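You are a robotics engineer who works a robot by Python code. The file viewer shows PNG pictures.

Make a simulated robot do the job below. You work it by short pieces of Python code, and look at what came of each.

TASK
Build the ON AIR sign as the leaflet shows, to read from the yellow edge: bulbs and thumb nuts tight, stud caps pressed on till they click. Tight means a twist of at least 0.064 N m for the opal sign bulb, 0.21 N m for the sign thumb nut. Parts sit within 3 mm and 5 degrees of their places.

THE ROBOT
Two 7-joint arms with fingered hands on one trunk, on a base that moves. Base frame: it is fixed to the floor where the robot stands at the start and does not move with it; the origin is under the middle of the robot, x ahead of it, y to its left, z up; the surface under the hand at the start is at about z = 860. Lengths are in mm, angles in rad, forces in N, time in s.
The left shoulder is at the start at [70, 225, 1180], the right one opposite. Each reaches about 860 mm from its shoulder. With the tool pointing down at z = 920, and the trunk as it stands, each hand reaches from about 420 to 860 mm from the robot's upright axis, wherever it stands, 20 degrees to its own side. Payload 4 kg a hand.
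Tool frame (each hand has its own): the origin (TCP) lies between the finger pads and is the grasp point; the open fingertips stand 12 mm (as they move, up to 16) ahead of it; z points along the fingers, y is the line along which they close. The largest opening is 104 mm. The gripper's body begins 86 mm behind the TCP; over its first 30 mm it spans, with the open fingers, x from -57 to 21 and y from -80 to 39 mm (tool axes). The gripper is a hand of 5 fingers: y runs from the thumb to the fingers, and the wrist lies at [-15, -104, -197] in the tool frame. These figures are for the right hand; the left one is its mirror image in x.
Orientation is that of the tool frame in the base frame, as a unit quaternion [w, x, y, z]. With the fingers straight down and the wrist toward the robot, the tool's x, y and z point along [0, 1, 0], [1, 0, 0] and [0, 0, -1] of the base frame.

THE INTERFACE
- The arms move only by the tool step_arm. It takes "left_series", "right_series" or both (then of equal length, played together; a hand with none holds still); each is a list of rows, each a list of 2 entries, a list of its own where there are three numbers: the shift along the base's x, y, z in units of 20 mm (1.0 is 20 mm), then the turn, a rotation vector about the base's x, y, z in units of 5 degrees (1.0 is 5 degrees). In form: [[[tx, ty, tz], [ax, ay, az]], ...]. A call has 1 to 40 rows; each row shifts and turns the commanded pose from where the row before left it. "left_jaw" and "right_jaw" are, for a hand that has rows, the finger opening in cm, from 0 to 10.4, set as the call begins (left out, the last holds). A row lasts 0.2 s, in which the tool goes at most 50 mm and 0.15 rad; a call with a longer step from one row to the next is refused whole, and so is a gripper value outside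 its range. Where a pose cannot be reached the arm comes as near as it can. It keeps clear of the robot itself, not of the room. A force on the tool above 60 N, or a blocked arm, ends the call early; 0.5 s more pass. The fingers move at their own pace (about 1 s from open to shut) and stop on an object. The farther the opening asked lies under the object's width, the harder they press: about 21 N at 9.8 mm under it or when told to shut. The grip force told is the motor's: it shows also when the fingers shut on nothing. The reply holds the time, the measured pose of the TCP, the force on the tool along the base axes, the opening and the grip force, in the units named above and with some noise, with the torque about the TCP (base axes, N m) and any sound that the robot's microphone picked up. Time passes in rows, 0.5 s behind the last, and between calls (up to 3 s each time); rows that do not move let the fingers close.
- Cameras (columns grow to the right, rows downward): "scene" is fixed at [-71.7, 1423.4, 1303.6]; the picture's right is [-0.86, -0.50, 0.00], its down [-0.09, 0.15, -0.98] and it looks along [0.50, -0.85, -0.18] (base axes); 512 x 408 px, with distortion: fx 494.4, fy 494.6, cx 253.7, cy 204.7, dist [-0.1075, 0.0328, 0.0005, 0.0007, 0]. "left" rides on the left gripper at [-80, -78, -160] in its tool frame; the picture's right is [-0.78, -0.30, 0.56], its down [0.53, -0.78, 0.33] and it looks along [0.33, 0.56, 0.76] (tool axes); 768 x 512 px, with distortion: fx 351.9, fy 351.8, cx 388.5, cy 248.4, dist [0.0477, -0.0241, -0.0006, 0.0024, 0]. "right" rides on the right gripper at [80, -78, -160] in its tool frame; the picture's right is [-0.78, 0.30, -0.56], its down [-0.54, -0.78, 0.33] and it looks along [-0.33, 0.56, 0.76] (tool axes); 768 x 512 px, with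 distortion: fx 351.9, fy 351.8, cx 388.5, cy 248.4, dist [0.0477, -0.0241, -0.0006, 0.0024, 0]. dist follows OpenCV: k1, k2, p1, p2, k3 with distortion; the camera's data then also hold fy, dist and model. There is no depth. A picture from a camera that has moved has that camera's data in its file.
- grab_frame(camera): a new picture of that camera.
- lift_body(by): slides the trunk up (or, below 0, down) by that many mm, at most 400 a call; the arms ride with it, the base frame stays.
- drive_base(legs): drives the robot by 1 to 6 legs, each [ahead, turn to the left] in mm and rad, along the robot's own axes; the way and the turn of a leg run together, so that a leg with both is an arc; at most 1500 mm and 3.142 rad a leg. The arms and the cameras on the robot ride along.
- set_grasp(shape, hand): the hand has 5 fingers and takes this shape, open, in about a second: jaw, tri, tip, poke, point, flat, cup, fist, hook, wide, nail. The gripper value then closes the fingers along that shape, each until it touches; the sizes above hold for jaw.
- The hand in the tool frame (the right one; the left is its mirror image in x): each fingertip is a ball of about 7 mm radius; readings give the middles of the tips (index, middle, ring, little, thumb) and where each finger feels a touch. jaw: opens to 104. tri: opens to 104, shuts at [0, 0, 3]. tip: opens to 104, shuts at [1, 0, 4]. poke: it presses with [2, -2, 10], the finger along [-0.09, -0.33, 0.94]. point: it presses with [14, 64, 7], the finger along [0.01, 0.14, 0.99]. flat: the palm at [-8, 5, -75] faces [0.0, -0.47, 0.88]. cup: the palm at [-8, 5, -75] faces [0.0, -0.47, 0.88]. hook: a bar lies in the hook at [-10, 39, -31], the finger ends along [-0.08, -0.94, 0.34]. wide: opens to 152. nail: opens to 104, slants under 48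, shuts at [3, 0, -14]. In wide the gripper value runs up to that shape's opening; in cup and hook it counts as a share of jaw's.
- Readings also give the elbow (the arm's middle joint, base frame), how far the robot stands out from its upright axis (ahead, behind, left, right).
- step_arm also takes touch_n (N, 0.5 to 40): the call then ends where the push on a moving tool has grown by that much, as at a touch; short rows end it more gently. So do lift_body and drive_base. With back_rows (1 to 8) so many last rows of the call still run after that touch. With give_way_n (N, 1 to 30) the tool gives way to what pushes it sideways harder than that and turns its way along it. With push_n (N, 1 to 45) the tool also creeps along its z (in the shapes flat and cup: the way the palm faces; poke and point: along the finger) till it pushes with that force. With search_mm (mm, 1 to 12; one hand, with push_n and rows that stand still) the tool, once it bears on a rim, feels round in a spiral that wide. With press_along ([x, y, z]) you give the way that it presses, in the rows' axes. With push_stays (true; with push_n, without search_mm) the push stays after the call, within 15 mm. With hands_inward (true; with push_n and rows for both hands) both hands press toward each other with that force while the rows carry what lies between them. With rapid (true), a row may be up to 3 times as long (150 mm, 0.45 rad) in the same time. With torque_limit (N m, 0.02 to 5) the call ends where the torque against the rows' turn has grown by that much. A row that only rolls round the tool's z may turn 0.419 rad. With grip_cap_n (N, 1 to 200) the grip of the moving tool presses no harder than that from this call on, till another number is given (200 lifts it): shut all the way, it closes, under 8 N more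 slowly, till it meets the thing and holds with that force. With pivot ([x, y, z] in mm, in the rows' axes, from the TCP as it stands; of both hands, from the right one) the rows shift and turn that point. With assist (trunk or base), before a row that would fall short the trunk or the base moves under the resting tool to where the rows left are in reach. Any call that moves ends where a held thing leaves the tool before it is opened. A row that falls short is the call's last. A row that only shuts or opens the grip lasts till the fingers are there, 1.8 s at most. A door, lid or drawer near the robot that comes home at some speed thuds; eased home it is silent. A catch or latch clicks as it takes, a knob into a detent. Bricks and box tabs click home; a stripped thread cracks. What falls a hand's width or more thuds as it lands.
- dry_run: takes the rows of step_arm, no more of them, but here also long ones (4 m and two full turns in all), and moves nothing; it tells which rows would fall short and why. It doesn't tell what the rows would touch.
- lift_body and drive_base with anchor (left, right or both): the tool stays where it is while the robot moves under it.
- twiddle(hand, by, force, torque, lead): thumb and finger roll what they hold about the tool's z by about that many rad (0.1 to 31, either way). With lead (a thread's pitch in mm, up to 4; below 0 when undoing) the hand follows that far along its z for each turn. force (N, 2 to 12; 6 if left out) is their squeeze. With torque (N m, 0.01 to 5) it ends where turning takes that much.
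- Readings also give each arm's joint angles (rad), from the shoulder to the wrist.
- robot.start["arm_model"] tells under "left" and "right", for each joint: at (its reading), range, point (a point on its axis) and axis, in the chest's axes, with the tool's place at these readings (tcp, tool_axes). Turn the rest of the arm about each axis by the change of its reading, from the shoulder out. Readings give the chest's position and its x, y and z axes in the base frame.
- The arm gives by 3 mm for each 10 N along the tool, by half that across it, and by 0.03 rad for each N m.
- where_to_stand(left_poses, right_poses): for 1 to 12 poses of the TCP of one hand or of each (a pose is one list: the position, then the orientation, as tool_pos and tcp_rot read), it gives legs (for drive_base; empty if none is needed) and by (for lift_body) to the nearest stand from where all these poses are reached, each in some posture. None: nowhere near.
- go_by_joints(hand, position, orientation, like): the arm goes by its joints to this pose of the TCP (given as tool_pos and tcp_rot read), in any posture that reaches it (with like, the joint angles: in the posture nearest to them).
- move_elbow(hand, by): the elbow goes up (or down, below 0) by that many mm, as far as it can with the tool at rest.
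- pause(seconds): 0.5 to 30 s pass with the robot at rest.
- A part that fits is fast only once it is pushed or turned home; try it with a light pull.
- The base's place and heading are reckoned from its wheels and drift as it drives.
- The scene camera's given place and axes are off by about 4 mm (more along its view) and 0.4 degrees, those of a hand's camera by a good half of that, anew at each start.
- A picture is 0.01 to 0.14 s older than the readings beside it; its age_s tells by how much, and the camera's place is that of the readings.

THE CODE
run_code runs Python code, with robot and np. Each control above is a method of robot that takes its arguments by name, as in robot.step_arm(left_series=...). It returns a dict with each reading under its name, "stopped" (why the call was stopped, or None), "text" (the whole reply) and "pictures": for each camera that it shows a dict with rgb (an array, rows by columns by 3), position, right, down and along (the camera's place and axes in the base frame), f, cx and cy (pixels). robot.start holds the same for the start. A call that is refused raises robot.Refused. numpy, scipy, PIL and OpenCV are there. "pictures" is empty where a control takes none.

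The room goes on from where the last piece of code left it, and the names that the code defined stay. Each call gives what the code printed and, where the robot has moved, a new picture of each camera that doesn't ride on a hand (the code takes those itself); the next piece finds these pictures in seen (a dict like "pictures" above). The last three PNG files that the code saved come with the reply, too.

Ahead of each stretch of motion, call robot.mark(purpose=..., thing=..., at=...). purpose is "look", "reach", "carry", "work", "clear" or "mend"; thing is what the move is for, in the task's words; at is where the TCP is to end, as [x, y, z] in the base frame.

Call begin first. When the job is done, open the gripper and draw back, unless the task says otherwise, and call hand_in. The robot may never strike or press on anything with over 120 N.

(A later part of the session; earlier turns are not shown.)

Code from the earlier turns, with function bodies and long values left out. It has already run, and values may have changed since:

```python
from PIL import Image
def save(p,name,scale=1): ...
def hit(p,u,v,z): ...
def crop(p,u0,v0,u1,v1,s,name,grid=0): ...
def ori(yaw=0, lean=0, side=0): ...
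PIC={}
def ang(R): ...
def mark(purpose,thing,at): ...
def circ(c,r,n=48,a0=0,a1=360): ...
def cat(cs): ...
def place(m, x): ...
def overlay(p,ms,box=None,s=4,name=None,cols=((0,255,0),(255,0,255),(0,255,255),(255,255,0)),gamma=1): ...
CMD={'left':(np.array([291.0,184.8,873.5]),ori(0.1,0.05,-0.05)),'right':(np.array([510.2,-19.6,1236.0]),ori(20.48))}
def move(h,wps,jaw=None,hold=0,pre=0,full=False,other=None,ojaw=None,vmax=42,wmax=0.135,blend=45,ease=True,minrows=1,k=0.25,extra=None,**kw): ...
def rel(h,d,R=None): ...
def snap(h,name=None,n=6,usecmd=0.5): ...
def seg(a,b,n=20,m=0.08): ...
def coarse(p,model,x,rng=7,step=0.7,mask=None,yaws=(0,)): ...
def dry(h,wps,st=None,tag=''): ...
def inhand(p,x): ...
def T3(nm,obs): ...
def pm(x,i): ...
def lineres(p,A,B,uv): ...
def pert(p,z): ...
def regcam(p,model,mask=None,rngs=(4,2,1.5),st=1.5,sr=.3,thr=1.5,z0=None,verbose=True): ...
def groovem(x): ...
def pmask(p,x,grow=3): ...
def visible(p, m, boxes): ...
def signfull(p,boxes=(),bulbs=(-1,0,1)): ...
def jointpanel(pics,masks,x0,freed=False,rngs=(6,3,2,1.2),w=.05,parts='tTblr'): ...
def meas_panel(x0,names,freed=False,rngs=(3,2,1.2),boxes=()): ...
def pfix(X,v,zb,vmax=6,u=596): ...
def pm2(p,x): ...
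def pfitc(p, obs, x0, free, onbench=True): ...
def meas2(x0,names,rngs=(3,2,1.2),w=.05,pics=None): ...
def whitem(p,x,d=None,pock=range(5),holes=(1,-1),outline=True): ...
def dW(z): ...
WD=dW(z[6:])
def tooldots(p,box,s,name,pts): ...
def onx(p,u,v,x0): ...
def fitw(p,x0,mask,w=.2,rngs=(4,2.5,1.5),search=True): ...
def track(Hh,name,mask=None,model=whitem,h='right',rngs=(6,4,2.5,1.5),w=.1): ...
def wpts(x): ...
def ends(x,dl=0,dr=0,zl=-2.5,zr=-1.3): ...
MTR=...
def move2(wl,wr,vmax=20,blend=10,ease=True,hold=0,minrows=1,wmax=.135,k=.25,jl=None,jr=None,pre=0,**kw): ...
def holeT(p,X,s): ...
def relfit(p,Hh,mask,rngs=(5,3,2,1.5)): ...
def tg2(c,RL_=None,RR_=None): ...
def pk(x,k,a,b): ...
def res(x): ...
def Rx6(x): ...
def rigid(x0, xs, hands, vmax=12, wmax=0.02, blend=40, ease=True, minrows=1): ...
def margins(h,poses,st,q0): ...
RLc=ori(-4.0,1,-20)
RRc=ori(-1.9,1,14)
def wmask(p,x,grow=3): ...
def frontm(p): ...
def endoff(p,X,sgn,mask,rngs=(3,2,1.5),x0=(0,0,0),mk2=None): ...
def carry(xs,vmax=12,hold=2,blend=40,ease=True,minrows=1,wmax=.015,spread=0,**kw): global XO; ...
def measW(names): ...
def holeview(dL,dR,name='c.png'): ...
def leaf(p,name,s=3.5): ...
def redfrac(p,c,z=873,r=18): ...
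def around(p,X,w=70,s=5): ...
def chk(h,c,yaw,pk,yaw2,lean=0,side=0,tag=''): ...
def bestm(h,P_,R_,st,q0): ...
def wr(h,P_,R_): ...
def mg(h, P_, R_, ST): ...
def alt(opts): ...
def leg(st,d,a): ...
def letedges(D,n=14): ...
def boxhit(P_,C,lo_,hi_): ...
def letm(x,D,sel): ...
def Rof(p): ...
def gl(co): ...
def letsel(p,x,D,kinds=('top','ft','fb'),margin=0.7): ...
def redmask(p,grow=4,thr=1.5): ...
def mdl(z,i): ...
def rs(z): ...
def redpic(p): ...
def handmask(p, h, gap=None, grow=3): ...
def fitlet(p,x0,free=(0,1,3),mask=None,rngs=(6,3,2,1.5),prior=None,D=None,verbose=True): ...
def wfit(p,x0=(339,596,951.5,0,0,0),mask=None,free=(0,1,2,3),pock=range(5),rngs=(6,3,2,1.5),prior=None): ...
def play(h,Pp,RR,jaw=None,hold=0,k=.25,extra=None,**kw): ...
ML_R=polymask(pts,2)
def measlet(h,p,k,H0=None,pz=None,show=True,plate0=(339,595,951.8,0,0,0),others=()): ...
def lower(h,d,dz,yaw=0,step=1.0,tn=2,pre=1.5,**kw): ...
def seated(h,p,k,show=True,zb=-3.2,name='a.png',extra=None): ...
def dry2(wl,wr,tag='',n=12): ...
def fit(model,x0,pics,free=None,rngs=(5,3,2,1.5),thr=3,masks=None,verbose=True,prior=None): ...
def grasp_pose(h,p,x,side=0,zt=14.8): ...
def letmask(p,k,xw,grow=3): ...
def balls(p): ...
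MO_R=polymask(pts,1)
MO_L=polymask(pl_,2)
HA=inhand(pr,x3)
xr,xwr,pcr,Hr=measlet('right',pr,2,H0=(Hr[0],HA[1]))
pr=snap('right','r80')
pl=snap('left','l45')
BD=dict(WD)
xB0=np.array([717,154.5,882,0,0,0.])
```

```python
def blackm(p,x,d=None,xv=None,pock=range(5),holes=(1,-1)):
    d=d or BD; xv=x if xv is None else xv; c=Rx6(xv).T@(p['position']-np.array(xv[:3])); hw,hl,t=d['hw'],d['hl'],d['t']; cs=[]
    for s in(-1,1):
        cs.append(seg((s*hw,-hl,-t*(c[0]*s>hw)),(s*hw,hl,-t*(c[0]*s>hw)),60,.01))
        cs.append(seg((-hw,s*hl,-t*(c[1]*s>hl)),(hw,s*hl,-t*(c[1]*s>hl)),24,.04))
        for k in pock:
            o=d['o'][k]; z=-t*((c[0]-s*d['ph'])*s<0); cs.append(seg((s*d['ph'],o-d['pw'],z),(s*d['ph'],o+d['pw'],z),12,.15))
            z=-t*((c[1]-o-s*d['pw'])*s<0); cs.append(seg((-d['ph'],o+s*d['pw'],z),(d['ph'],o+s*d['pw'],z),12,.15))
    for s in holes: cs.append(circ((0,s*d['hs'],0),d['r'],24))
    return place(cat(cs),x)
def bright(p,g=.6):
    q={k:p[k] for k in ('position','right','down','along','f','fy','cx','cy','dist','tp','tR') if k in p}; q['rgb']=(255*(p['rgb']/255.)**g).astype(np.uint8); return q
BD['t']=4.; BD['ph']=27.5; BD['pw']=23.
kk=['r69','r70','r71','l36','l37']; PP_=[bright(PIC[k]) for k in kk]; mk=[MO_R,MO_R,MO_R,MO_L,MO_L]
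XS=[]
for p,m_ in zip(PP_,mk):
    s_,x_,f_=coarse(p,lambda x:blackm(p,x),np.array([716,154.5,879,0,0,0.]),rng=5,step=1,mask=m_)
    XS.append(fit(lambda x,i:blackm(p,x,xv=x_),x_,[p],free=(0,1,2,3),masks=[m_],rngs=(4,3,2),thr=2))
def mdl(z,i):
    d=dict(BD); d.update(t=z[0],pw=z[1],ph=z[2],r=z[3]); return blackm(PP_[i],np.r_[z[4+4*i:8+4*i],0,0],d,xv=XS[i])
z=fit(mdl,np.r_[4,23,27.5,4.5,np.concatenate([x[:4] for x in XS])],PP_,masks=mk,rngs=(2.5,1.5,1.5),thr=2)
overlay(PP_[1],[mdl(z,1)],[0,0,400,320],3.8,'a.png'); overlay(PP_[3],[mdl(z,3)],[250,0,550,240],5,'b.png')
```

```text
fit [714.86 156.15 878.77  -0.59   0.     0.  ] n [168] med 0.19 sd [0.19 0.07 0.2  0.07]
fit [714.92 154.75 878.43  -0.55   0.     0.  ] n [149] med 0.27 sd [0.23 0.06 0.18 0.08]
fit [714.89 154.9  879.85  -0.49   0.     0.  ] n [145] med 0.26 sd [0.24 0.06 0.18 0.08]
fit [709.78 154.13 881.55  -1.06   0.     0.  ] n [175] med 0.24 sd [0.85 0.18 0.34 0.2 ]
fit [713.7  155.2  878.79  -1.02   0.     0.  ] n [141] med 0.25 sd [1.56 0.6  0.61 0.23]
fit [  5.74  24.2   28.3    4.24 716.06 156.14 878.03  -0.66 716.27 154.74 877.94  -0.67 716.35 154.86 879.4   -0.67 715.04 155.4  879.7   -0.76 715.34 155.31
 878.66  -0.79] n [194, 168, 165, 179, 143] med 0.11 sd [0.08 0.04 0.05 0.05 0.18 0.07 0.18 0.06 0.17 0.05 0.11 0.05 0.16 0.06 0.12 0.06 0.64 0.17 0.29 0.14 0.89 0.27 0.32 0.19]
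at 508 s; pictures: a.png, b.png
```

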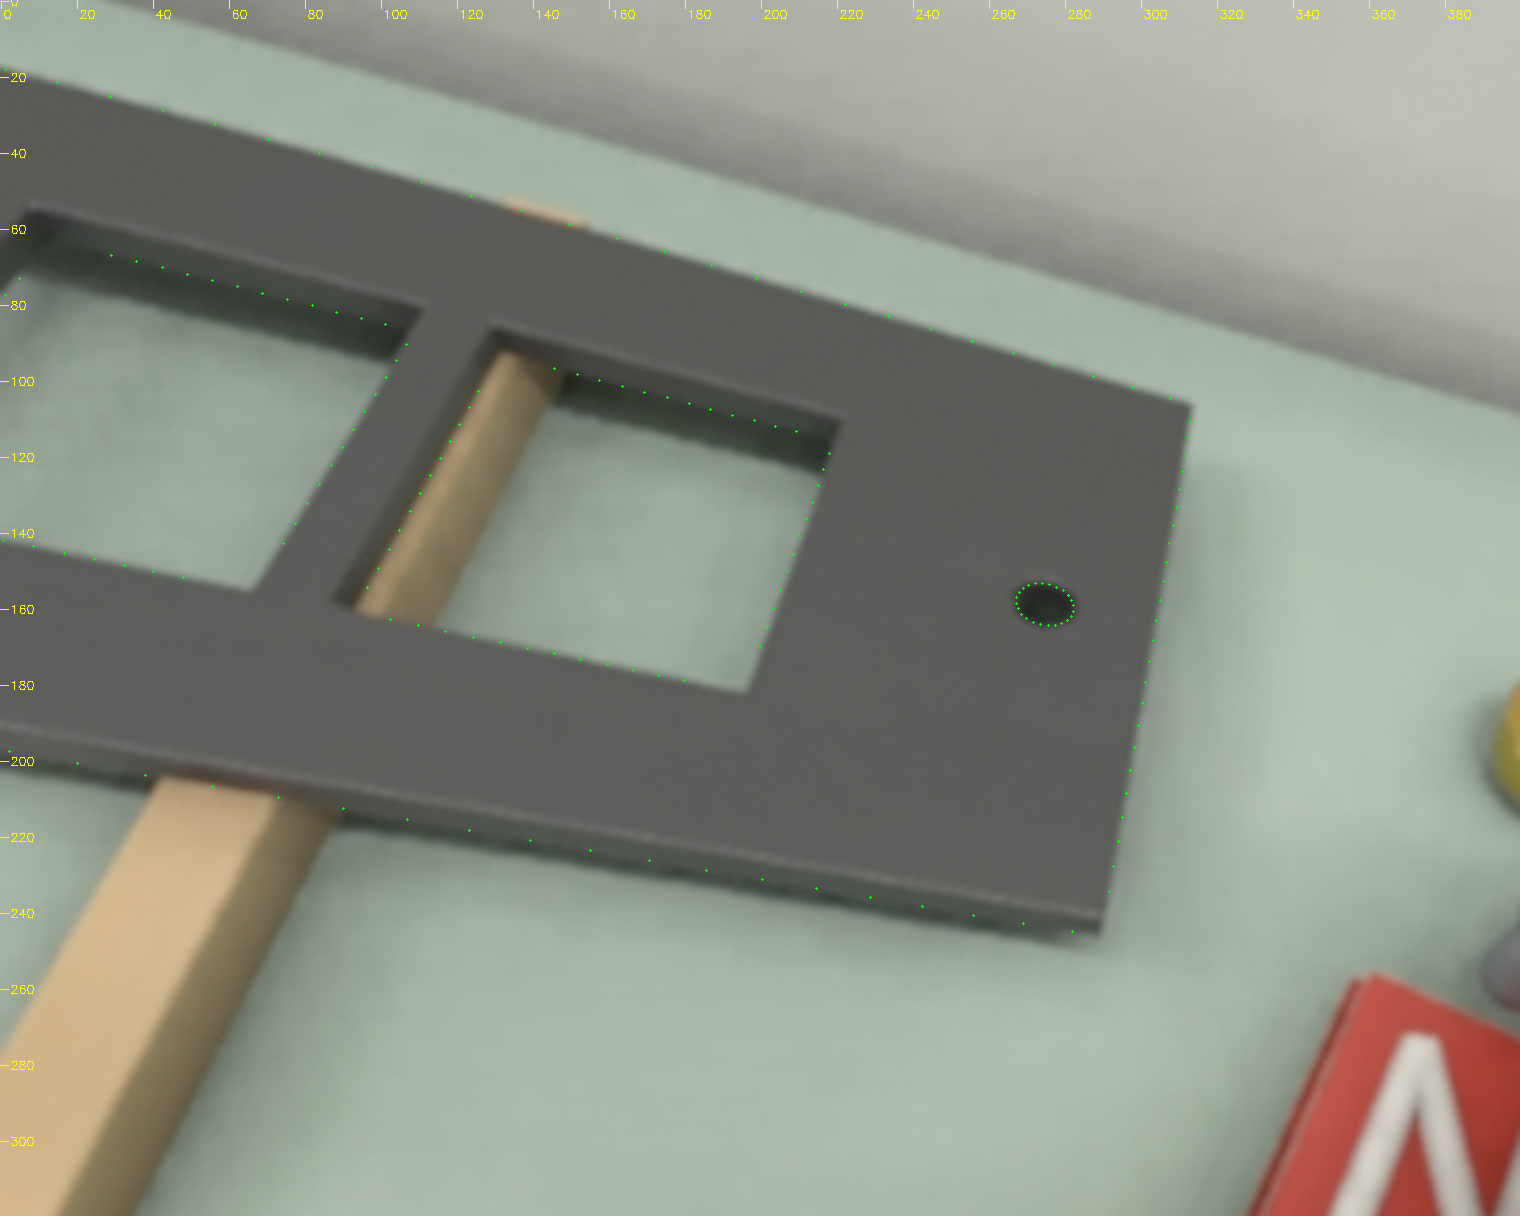

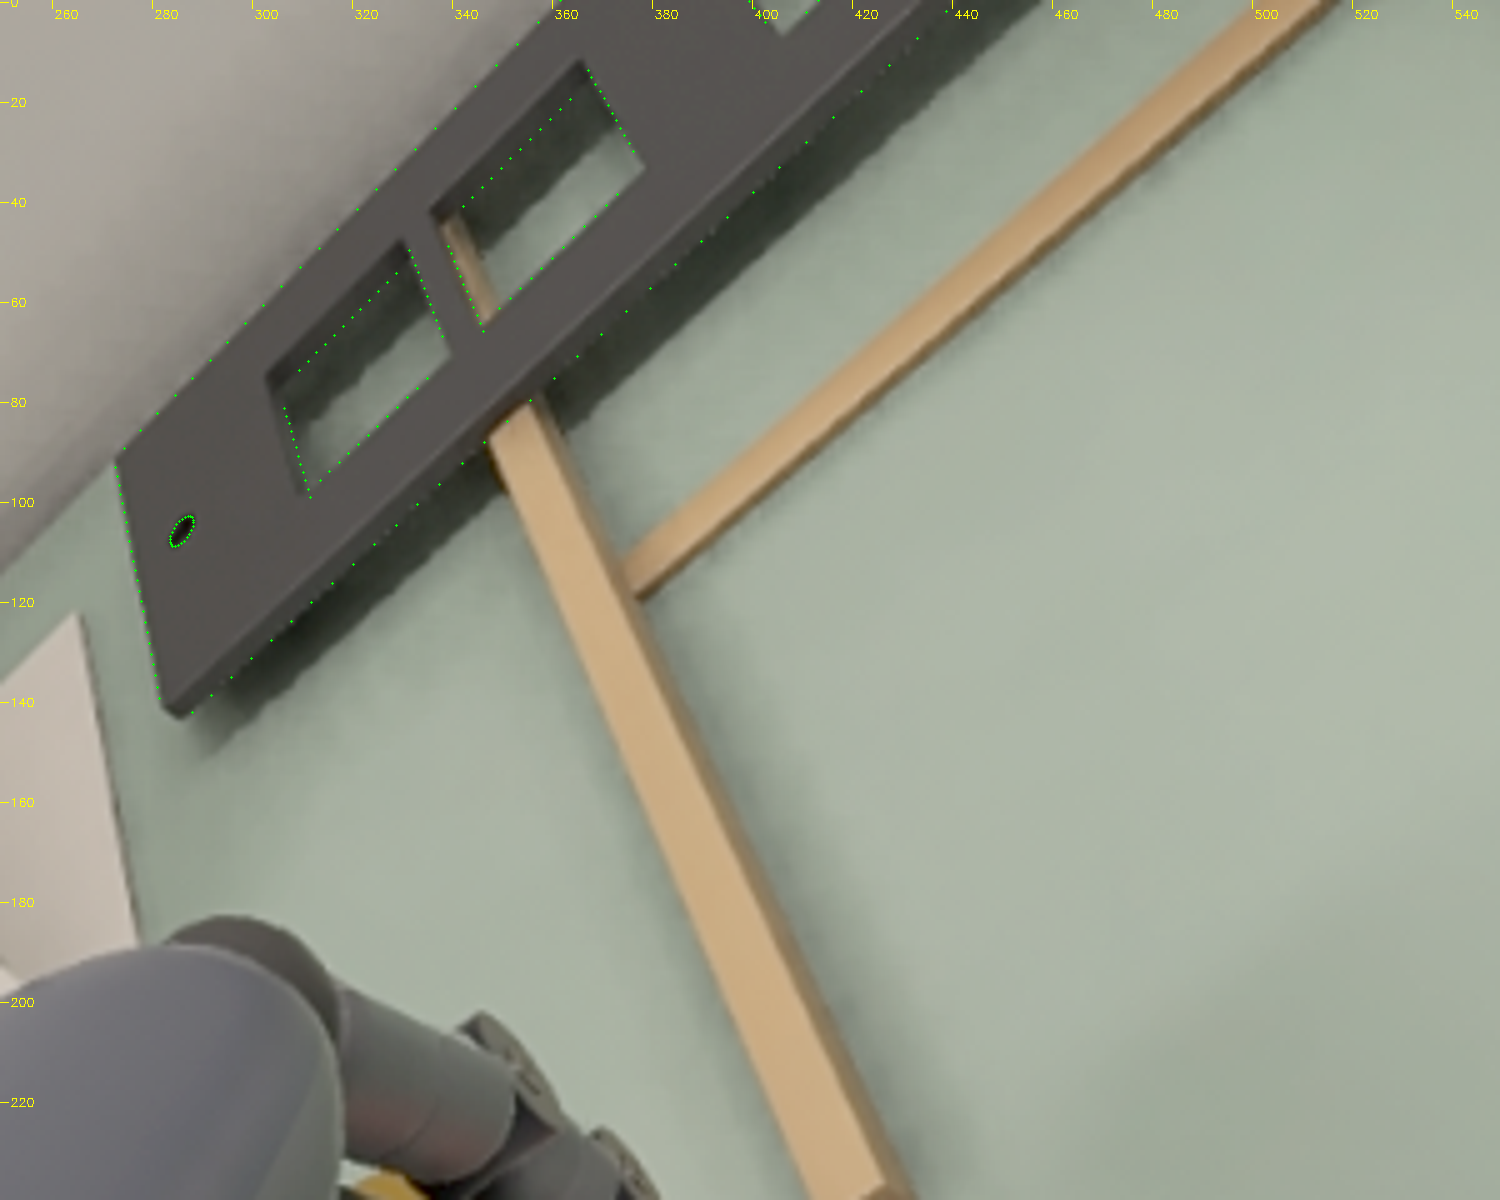

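```python
BD.update(t=5.7,pw=24.1,ph=28.2,r=4.4)
PR=CMD['right'][0]; RF=ori(-0.7,0,0)
w1=[((PR[0],PR[1],1000),None),((345,565,1016),None),((385,385,1018),ori(0,0,3))]
w2=[((640,175,960),RF),((675,148,915),RF)]
dry('right',w1+w2+[((675,148,879),RF),((560,104,882),RF),((461,102,882),RF),((461,102,920),RF),((502,-105,920),ori(0,1,14)),((502,-102,872),None)])
mark('reach','black face',(675,148,915))
r=move('right',w1,jaw=64,pre=2,vmax=42,blend=22)
pr=snap('right','r81'); save(pr,'a.png',2)
```

```text
right every row is in reach
right W [ 385.   383.5 1018.6] [0.05 0.07 3.27] cmd [ 385.   384.6 1018.1] [0.01 0.02 3.07] F [-0.5  0.1 -0.2] T [-0.022  0.002  0.01 ] gap 66.5 grip 0.0 elbow [ 390.   67. 1223.] t 511.1
at 511 s; pictures: scene, a.png
```

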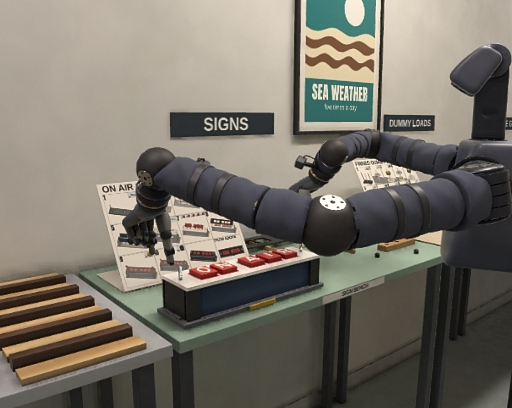

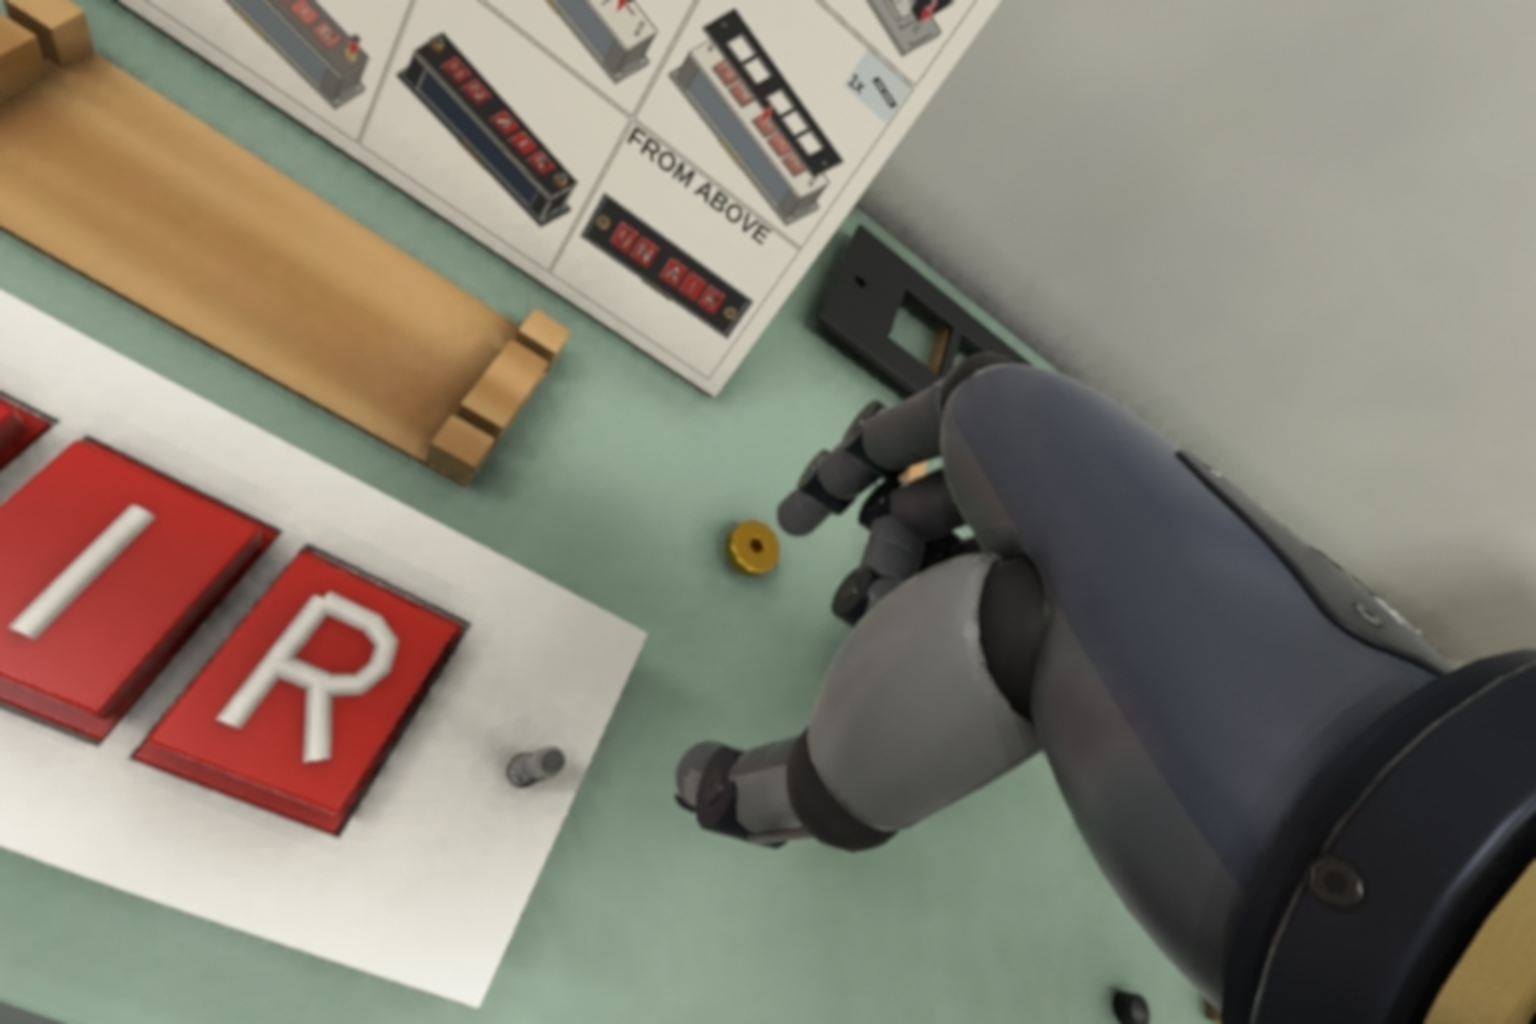

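```python
print('nut1',np.round(hit(pr,378,273,874),1))
pl=snap('left','l46'); a=crop(pl,640,40,768,200,5,None,20); b=crop(pr,0,170,128,330,5,None,20); Image.fromarray(np.hstack([a,b])).save('b.png')
r=move('right',w2,jaw=44,vmax=42,blend=22,hold=2)
pr=snap('right','r82'); save(pr,'c.png',1.5); print(pr['tips'])
q=bright(pr); s_,x_,f_=coarse(q,lambda x:blackm(q,x),np.array([716,155,878.5,-.7,0,0.]),rng=5,step=1,mask=MTR|ML_R)
xB=fit(lambda x,i:blackm(q,x,xv=x_),x_,[q],free=(0,1,2,3),masks=[MTR|ML_R],rngs=(3,2,1.5),thr=2); overlay(q,[blackm(q,xB)],[0,60,520,460],3,'a.png')
```

```text
nut1 [491.1 340.7 874. ]
right W [675.3 148.  914. ] [-0.67  0.01  0.01] cmd [674.9 147.8 914.8] [-0.69  0.    0.  ] F [ 0.8 -0.2 -0.3] T [ 0.022 -0.002  0.01 ] gap 42.7 grip 0.1 elbow [ 369.  -95. 1169.] t 514.2
[[0.2, 29.4, 3.7], [-9.1, -4.2, -47.1], [-25.3, -6.7, -55.3], [-36.4, -8.8, -61.5], [0.0, -30.2, 2.6]]
fit [715.65 158.59 878.83  -0.52   0.     0.  ] n [240] med 0.25 sd [0.09 0.07 0.19 0.02]
at 514 s; pictures: scene, b.png, c.png, a.png
```

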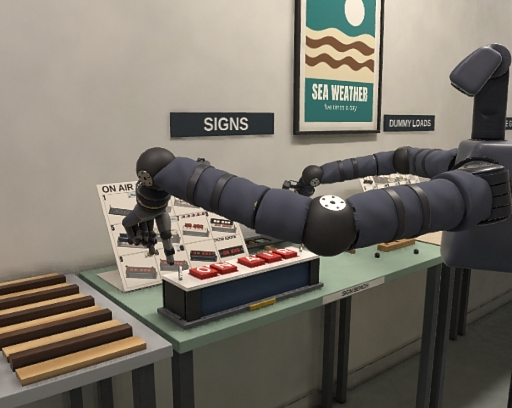

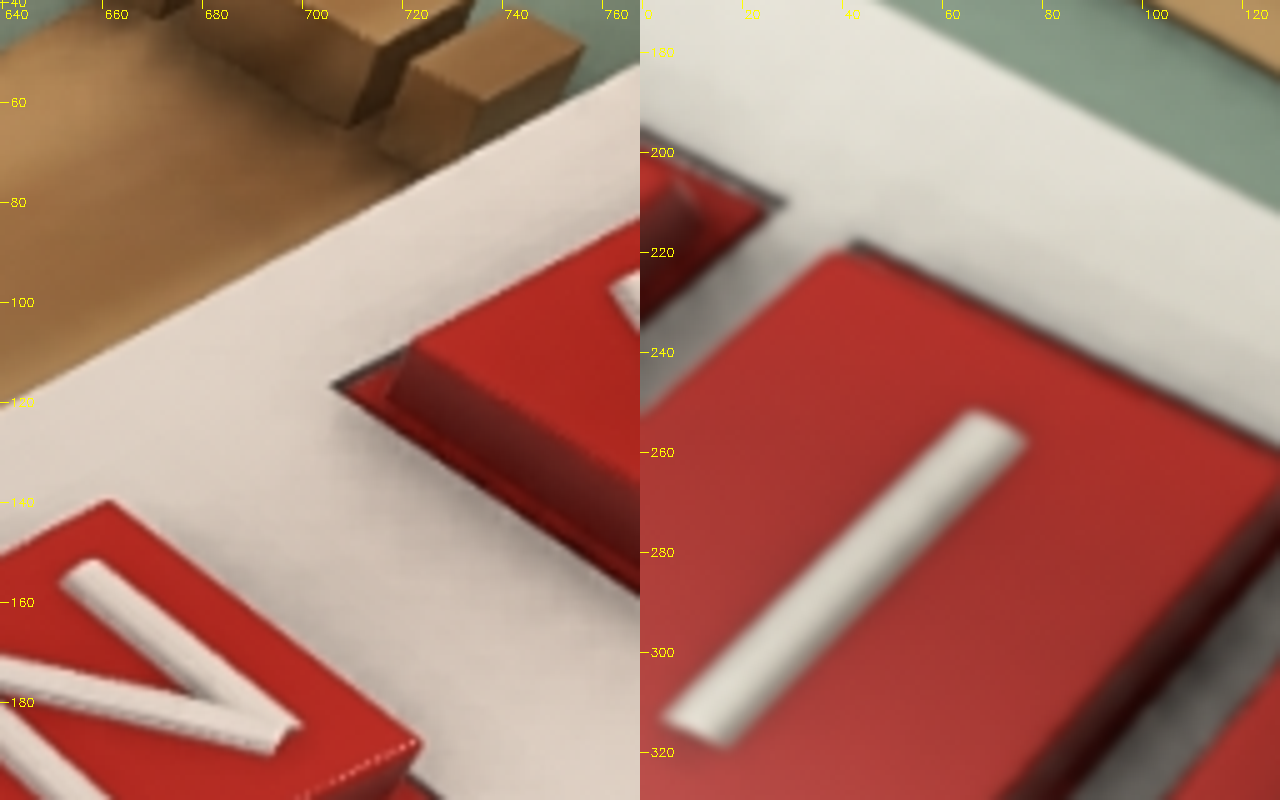

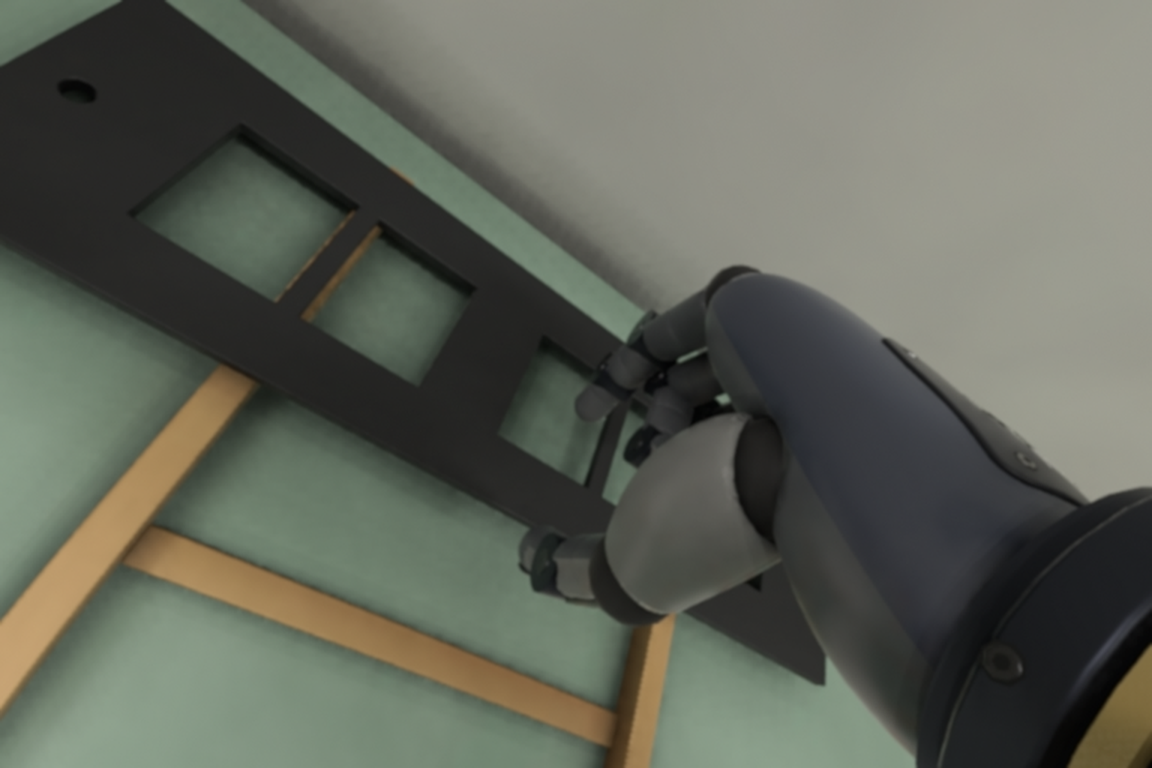

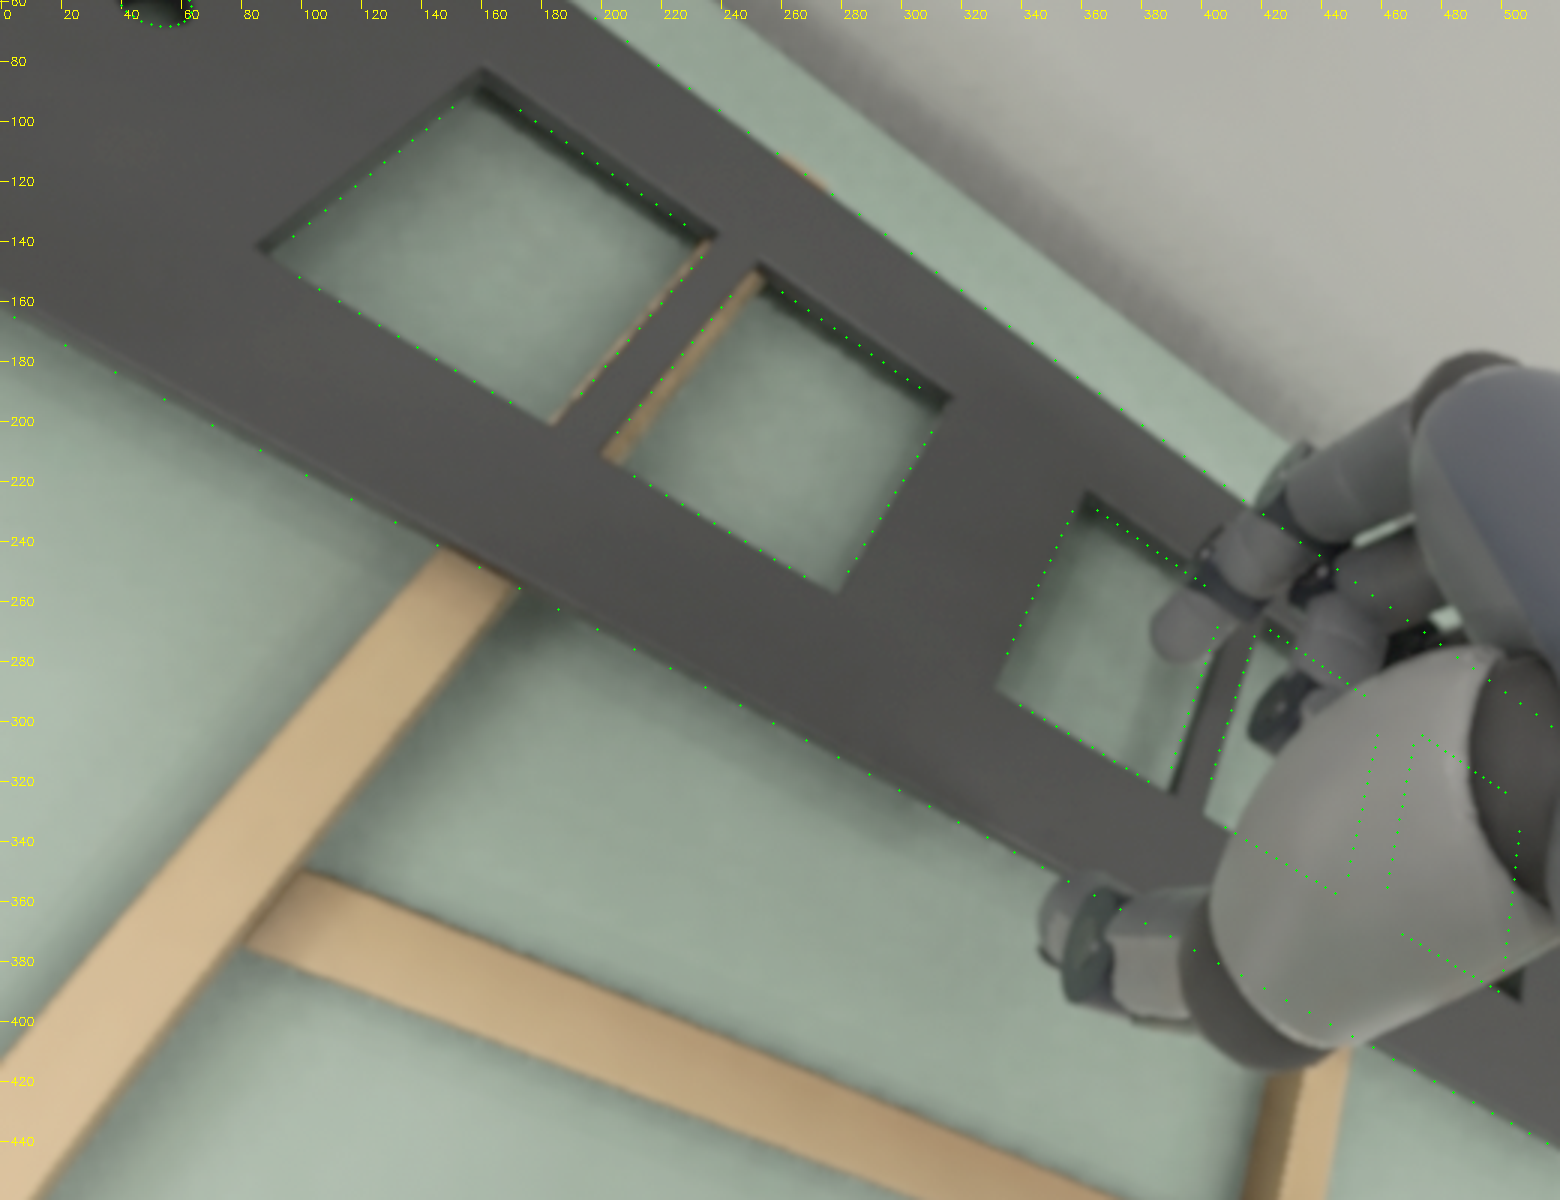

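```python
R_=ori(xB[3]); tg=Rx6(xB)@[-41,-7,-3.2]+xB[:3]-R_@[0,-0.5,3.3]+(CMD['right'][0]-pr['tp']); print(np.round(tg,1))
mark('reach','black face',tg)
r=move('right',[(tg+[0,0,18],R_),(tg,R_)],vmax=14,blend=8)
r=move('right',[rel('right',(0,0,0))],jaw=0,grip_cap_n=12,hold=1)
pr=snap('right','r83'); print(pr['tips'])
q=bright(pr); xB=fit(lambda x,i:blackm(q,x,xv=xB),xB,[q],free=(0,1,2,3),masks=[MTR|ML_R],rngs=(4,2,1.5),thr=2); inhand(pr,xB); overlay(q,[blackm(q,xB)],[200,160,520,420],4.5,'a.png')
```

```text
[674.7 151.8 879.7]
right W [672.2 152.3 878.9] [-0.65  0.02 -0.  ] cmd [674.1 151.8 879.5] [-0.56  0.   -0.  ] F [-0.6  0.1 -1.2] T [-0.002 -0.022 -0.02 ] gap 42.7 grip 0.2 elbow [ 370.  -91. 1159.] t 515.4
   right_touch: [[1.3, 13.5, 3.9], -, -, -, [-0.7, -12.8, 2.8]]
right W [672.2 152.2 879.3] [-0.69  0.05  0.02] cmd [673.7 151.8 879.5] [-0.59  0.01  0.  ] F [ 0.1 -1.   0.3] T [ 0.011 -0.028 -0.03 ] gap 20.3 grip 11.8 elbow [ 370.  -90. 1155.] t 517.3
[[1.1, 16.3, 4.7], [-8.1, -2.9, -54.1], [-25.2, -7.7, -61.9], [-36.2, -8.5, -66.5], [0.0, -18.6, 3.3]]
fit [713.69 158.49 879.91  -1.15   0.     0.  ] n [101] med 0.36 sd [0.12 0.07 0.2  0.04]
  in tool [ 6.82 41.38 -0.54] rel. angles [-0.46  0.05 -0.02]
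at 517 s; pictures: scene, a.png
```

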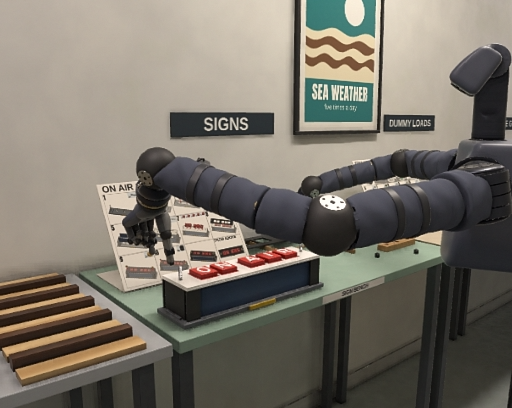

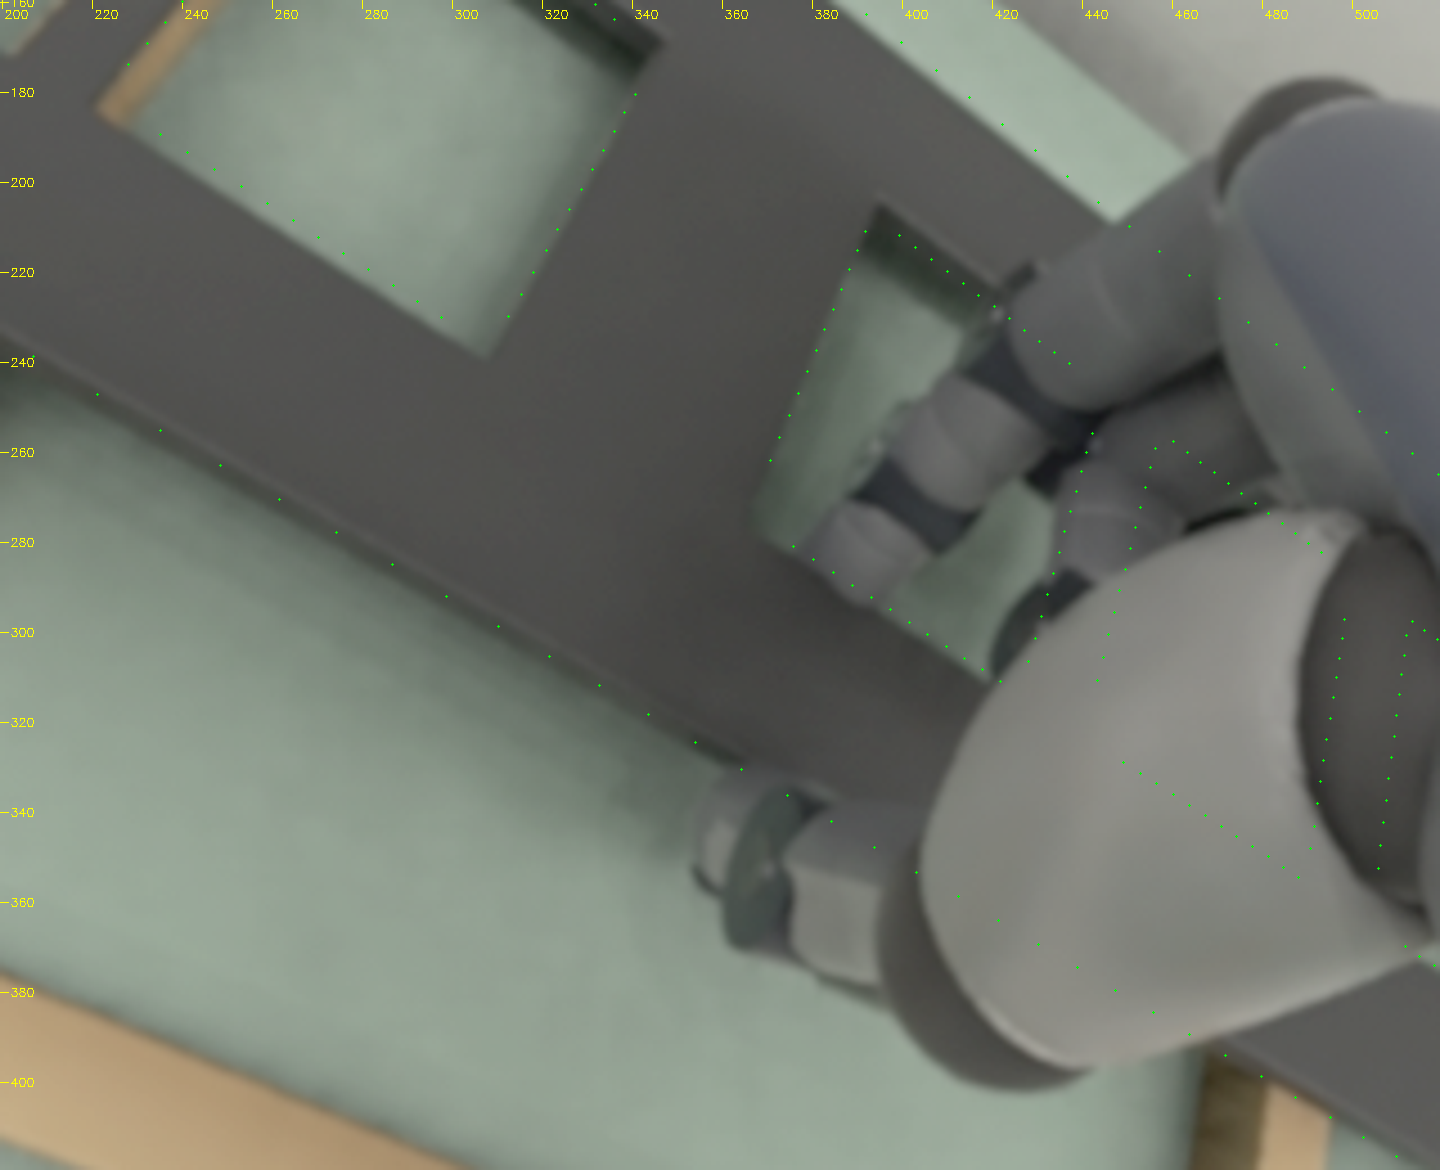

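```python
P0=CMD['right'][0]; R_=ori(0)
mark('carry','black face',(461,103,881))
r=move('right',[(P0+[-12,-5,1.6],None),((572,107,P0[2]+1.6),R_)],vmax=18,blend=15,hold=1)
pr=snap('right','r84'); print(pr['tips'])
def fitb(p,x0,mask,free=(0,1,2,3),prior=None,rng=4,yaws=(0,),pock=range(5)):
    q=bright(p); x_=np.array(x0,float)
    if rng: s_,x_,f_=coarse(q,lambda x:blackm(q,x,pock=pock),x_,rng=rng,step=1,mask=mask,yaws=yaws)
    return fit(lambda x,i:blackm(q,x,xv=x_,pock=pock),x_,[q],free=free,masks=[mask],rngs=(4,2.5,1.5),thr=2,prior=prior)
x0=np.r_[pr['tp']+pr['tR']@[6.8,41.4,0],0,0,0]
xB=fitb(pr,x0,MTR|ML_R,free=range(6),yaws=(-4,-2,0,2,4),prior=lambda x:(x-x0)*[.02,.02,.2,.02,.2,.2]); inhand(pr,xB); overlay(bright(pr),[blackm(pr,xB)],[0,0,768,512],2,'a.png')
```

```text
right_touch: [[1.3, 13.0, 3.2], -, -, -, [0.0, -12.7, 3.9]]
right W [571.7 107.8 881.1] [-0.14  0.22 -0.02] cmd [571.8 107.2 881.2] [-0.04  0.06 -0.  ] F [ 0.5 -0.2 -1.5] T [ 0.025  0.02  -0.01 ] gap 20.1 grip 11.7 elbow [ 324. -169. 1160.] t 519.5
[[1.1, 16.3, 4.7], [-8.5, -1.9, -58.4], [-26.2, -4.1, -66.2], [-37.0, -5.9, -69.8], [-0.2, -18.2, 2.8]]
fit [611.68 115.75 880.75   1.12   1.54  -0.27] n [192] med 0.18 sd [0.15 0.06 0.25 0.06 0.11 0.11]
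  in tool [ 8.01 39.98  0.53] rel. angles [ 1.27  1.76 -0.25]
at 520 s; pictures: scene, a.png
```

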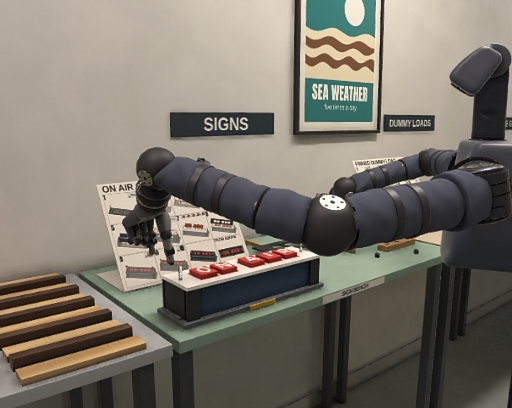

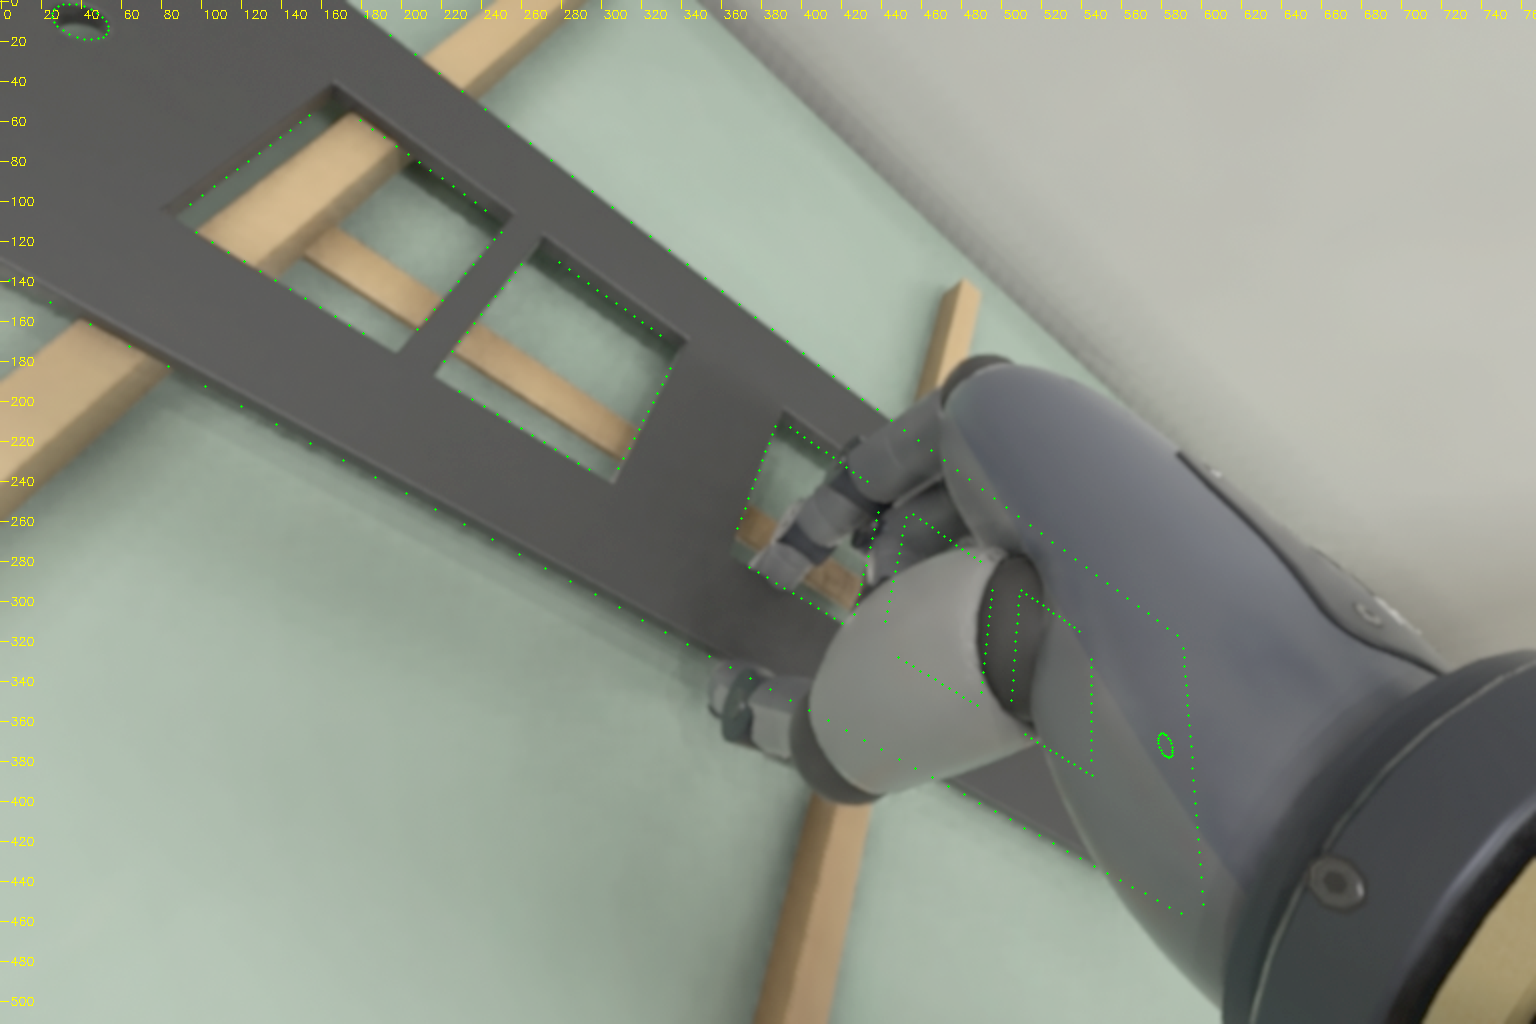

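```python
P0=CMD['right'][0]; R_=ori(-2.2)
r=move('right',[((530,101,P0[2]),ori(-1.2)),((470,100.5,P0[2]),R_),((463,100.5,P0[2]-1.5),R_)],vmax=18,blend=10,hold=1)
pr=snap('right','r85')
x0=np.r_[pr['tp']+pr['tR']@[8,40.5,0.3],0,0,0]
xB=fitb(pr,x0,MTR|ML_R,free=range(6),yaws=(-4,-2,0,2,4),prior=lambda x:(x-x0)*[.02,.02,.2,.02,.2,.2]); inhand(pr,xB); overlay(bright(pr),[blackm(pr,xB)],[0,0,768,512],2,'a.png')
```

```text
right_touch: [[0.8, 13.8, 3.9], -, -, -, [0.7, -12.6, 2.6]]
right W [464.7  99.  881.7] [-1.92 -0.15  0.01] cmd [463.3 100.1 880.1] [-2.13 -0.04  0.  ] F [ 0.7 -0.2 -1.6] T [-0.053 -0.03   0.01 ] gap 20.1 grip 11.7 elbow [ 291. -205. 1158.] t 521.4
fit [504.86 104.79 881.41  -2.82   1.16  -0.17] n [166] med 0.19 sd [0.22 0.06 0.3  0.09 0.12 0.12]
  in tool [ 7.09 39.99  0.17] rel. angles [-0.9   1.01 -0.18]
at 521 s; pictures: scene, a.png
```

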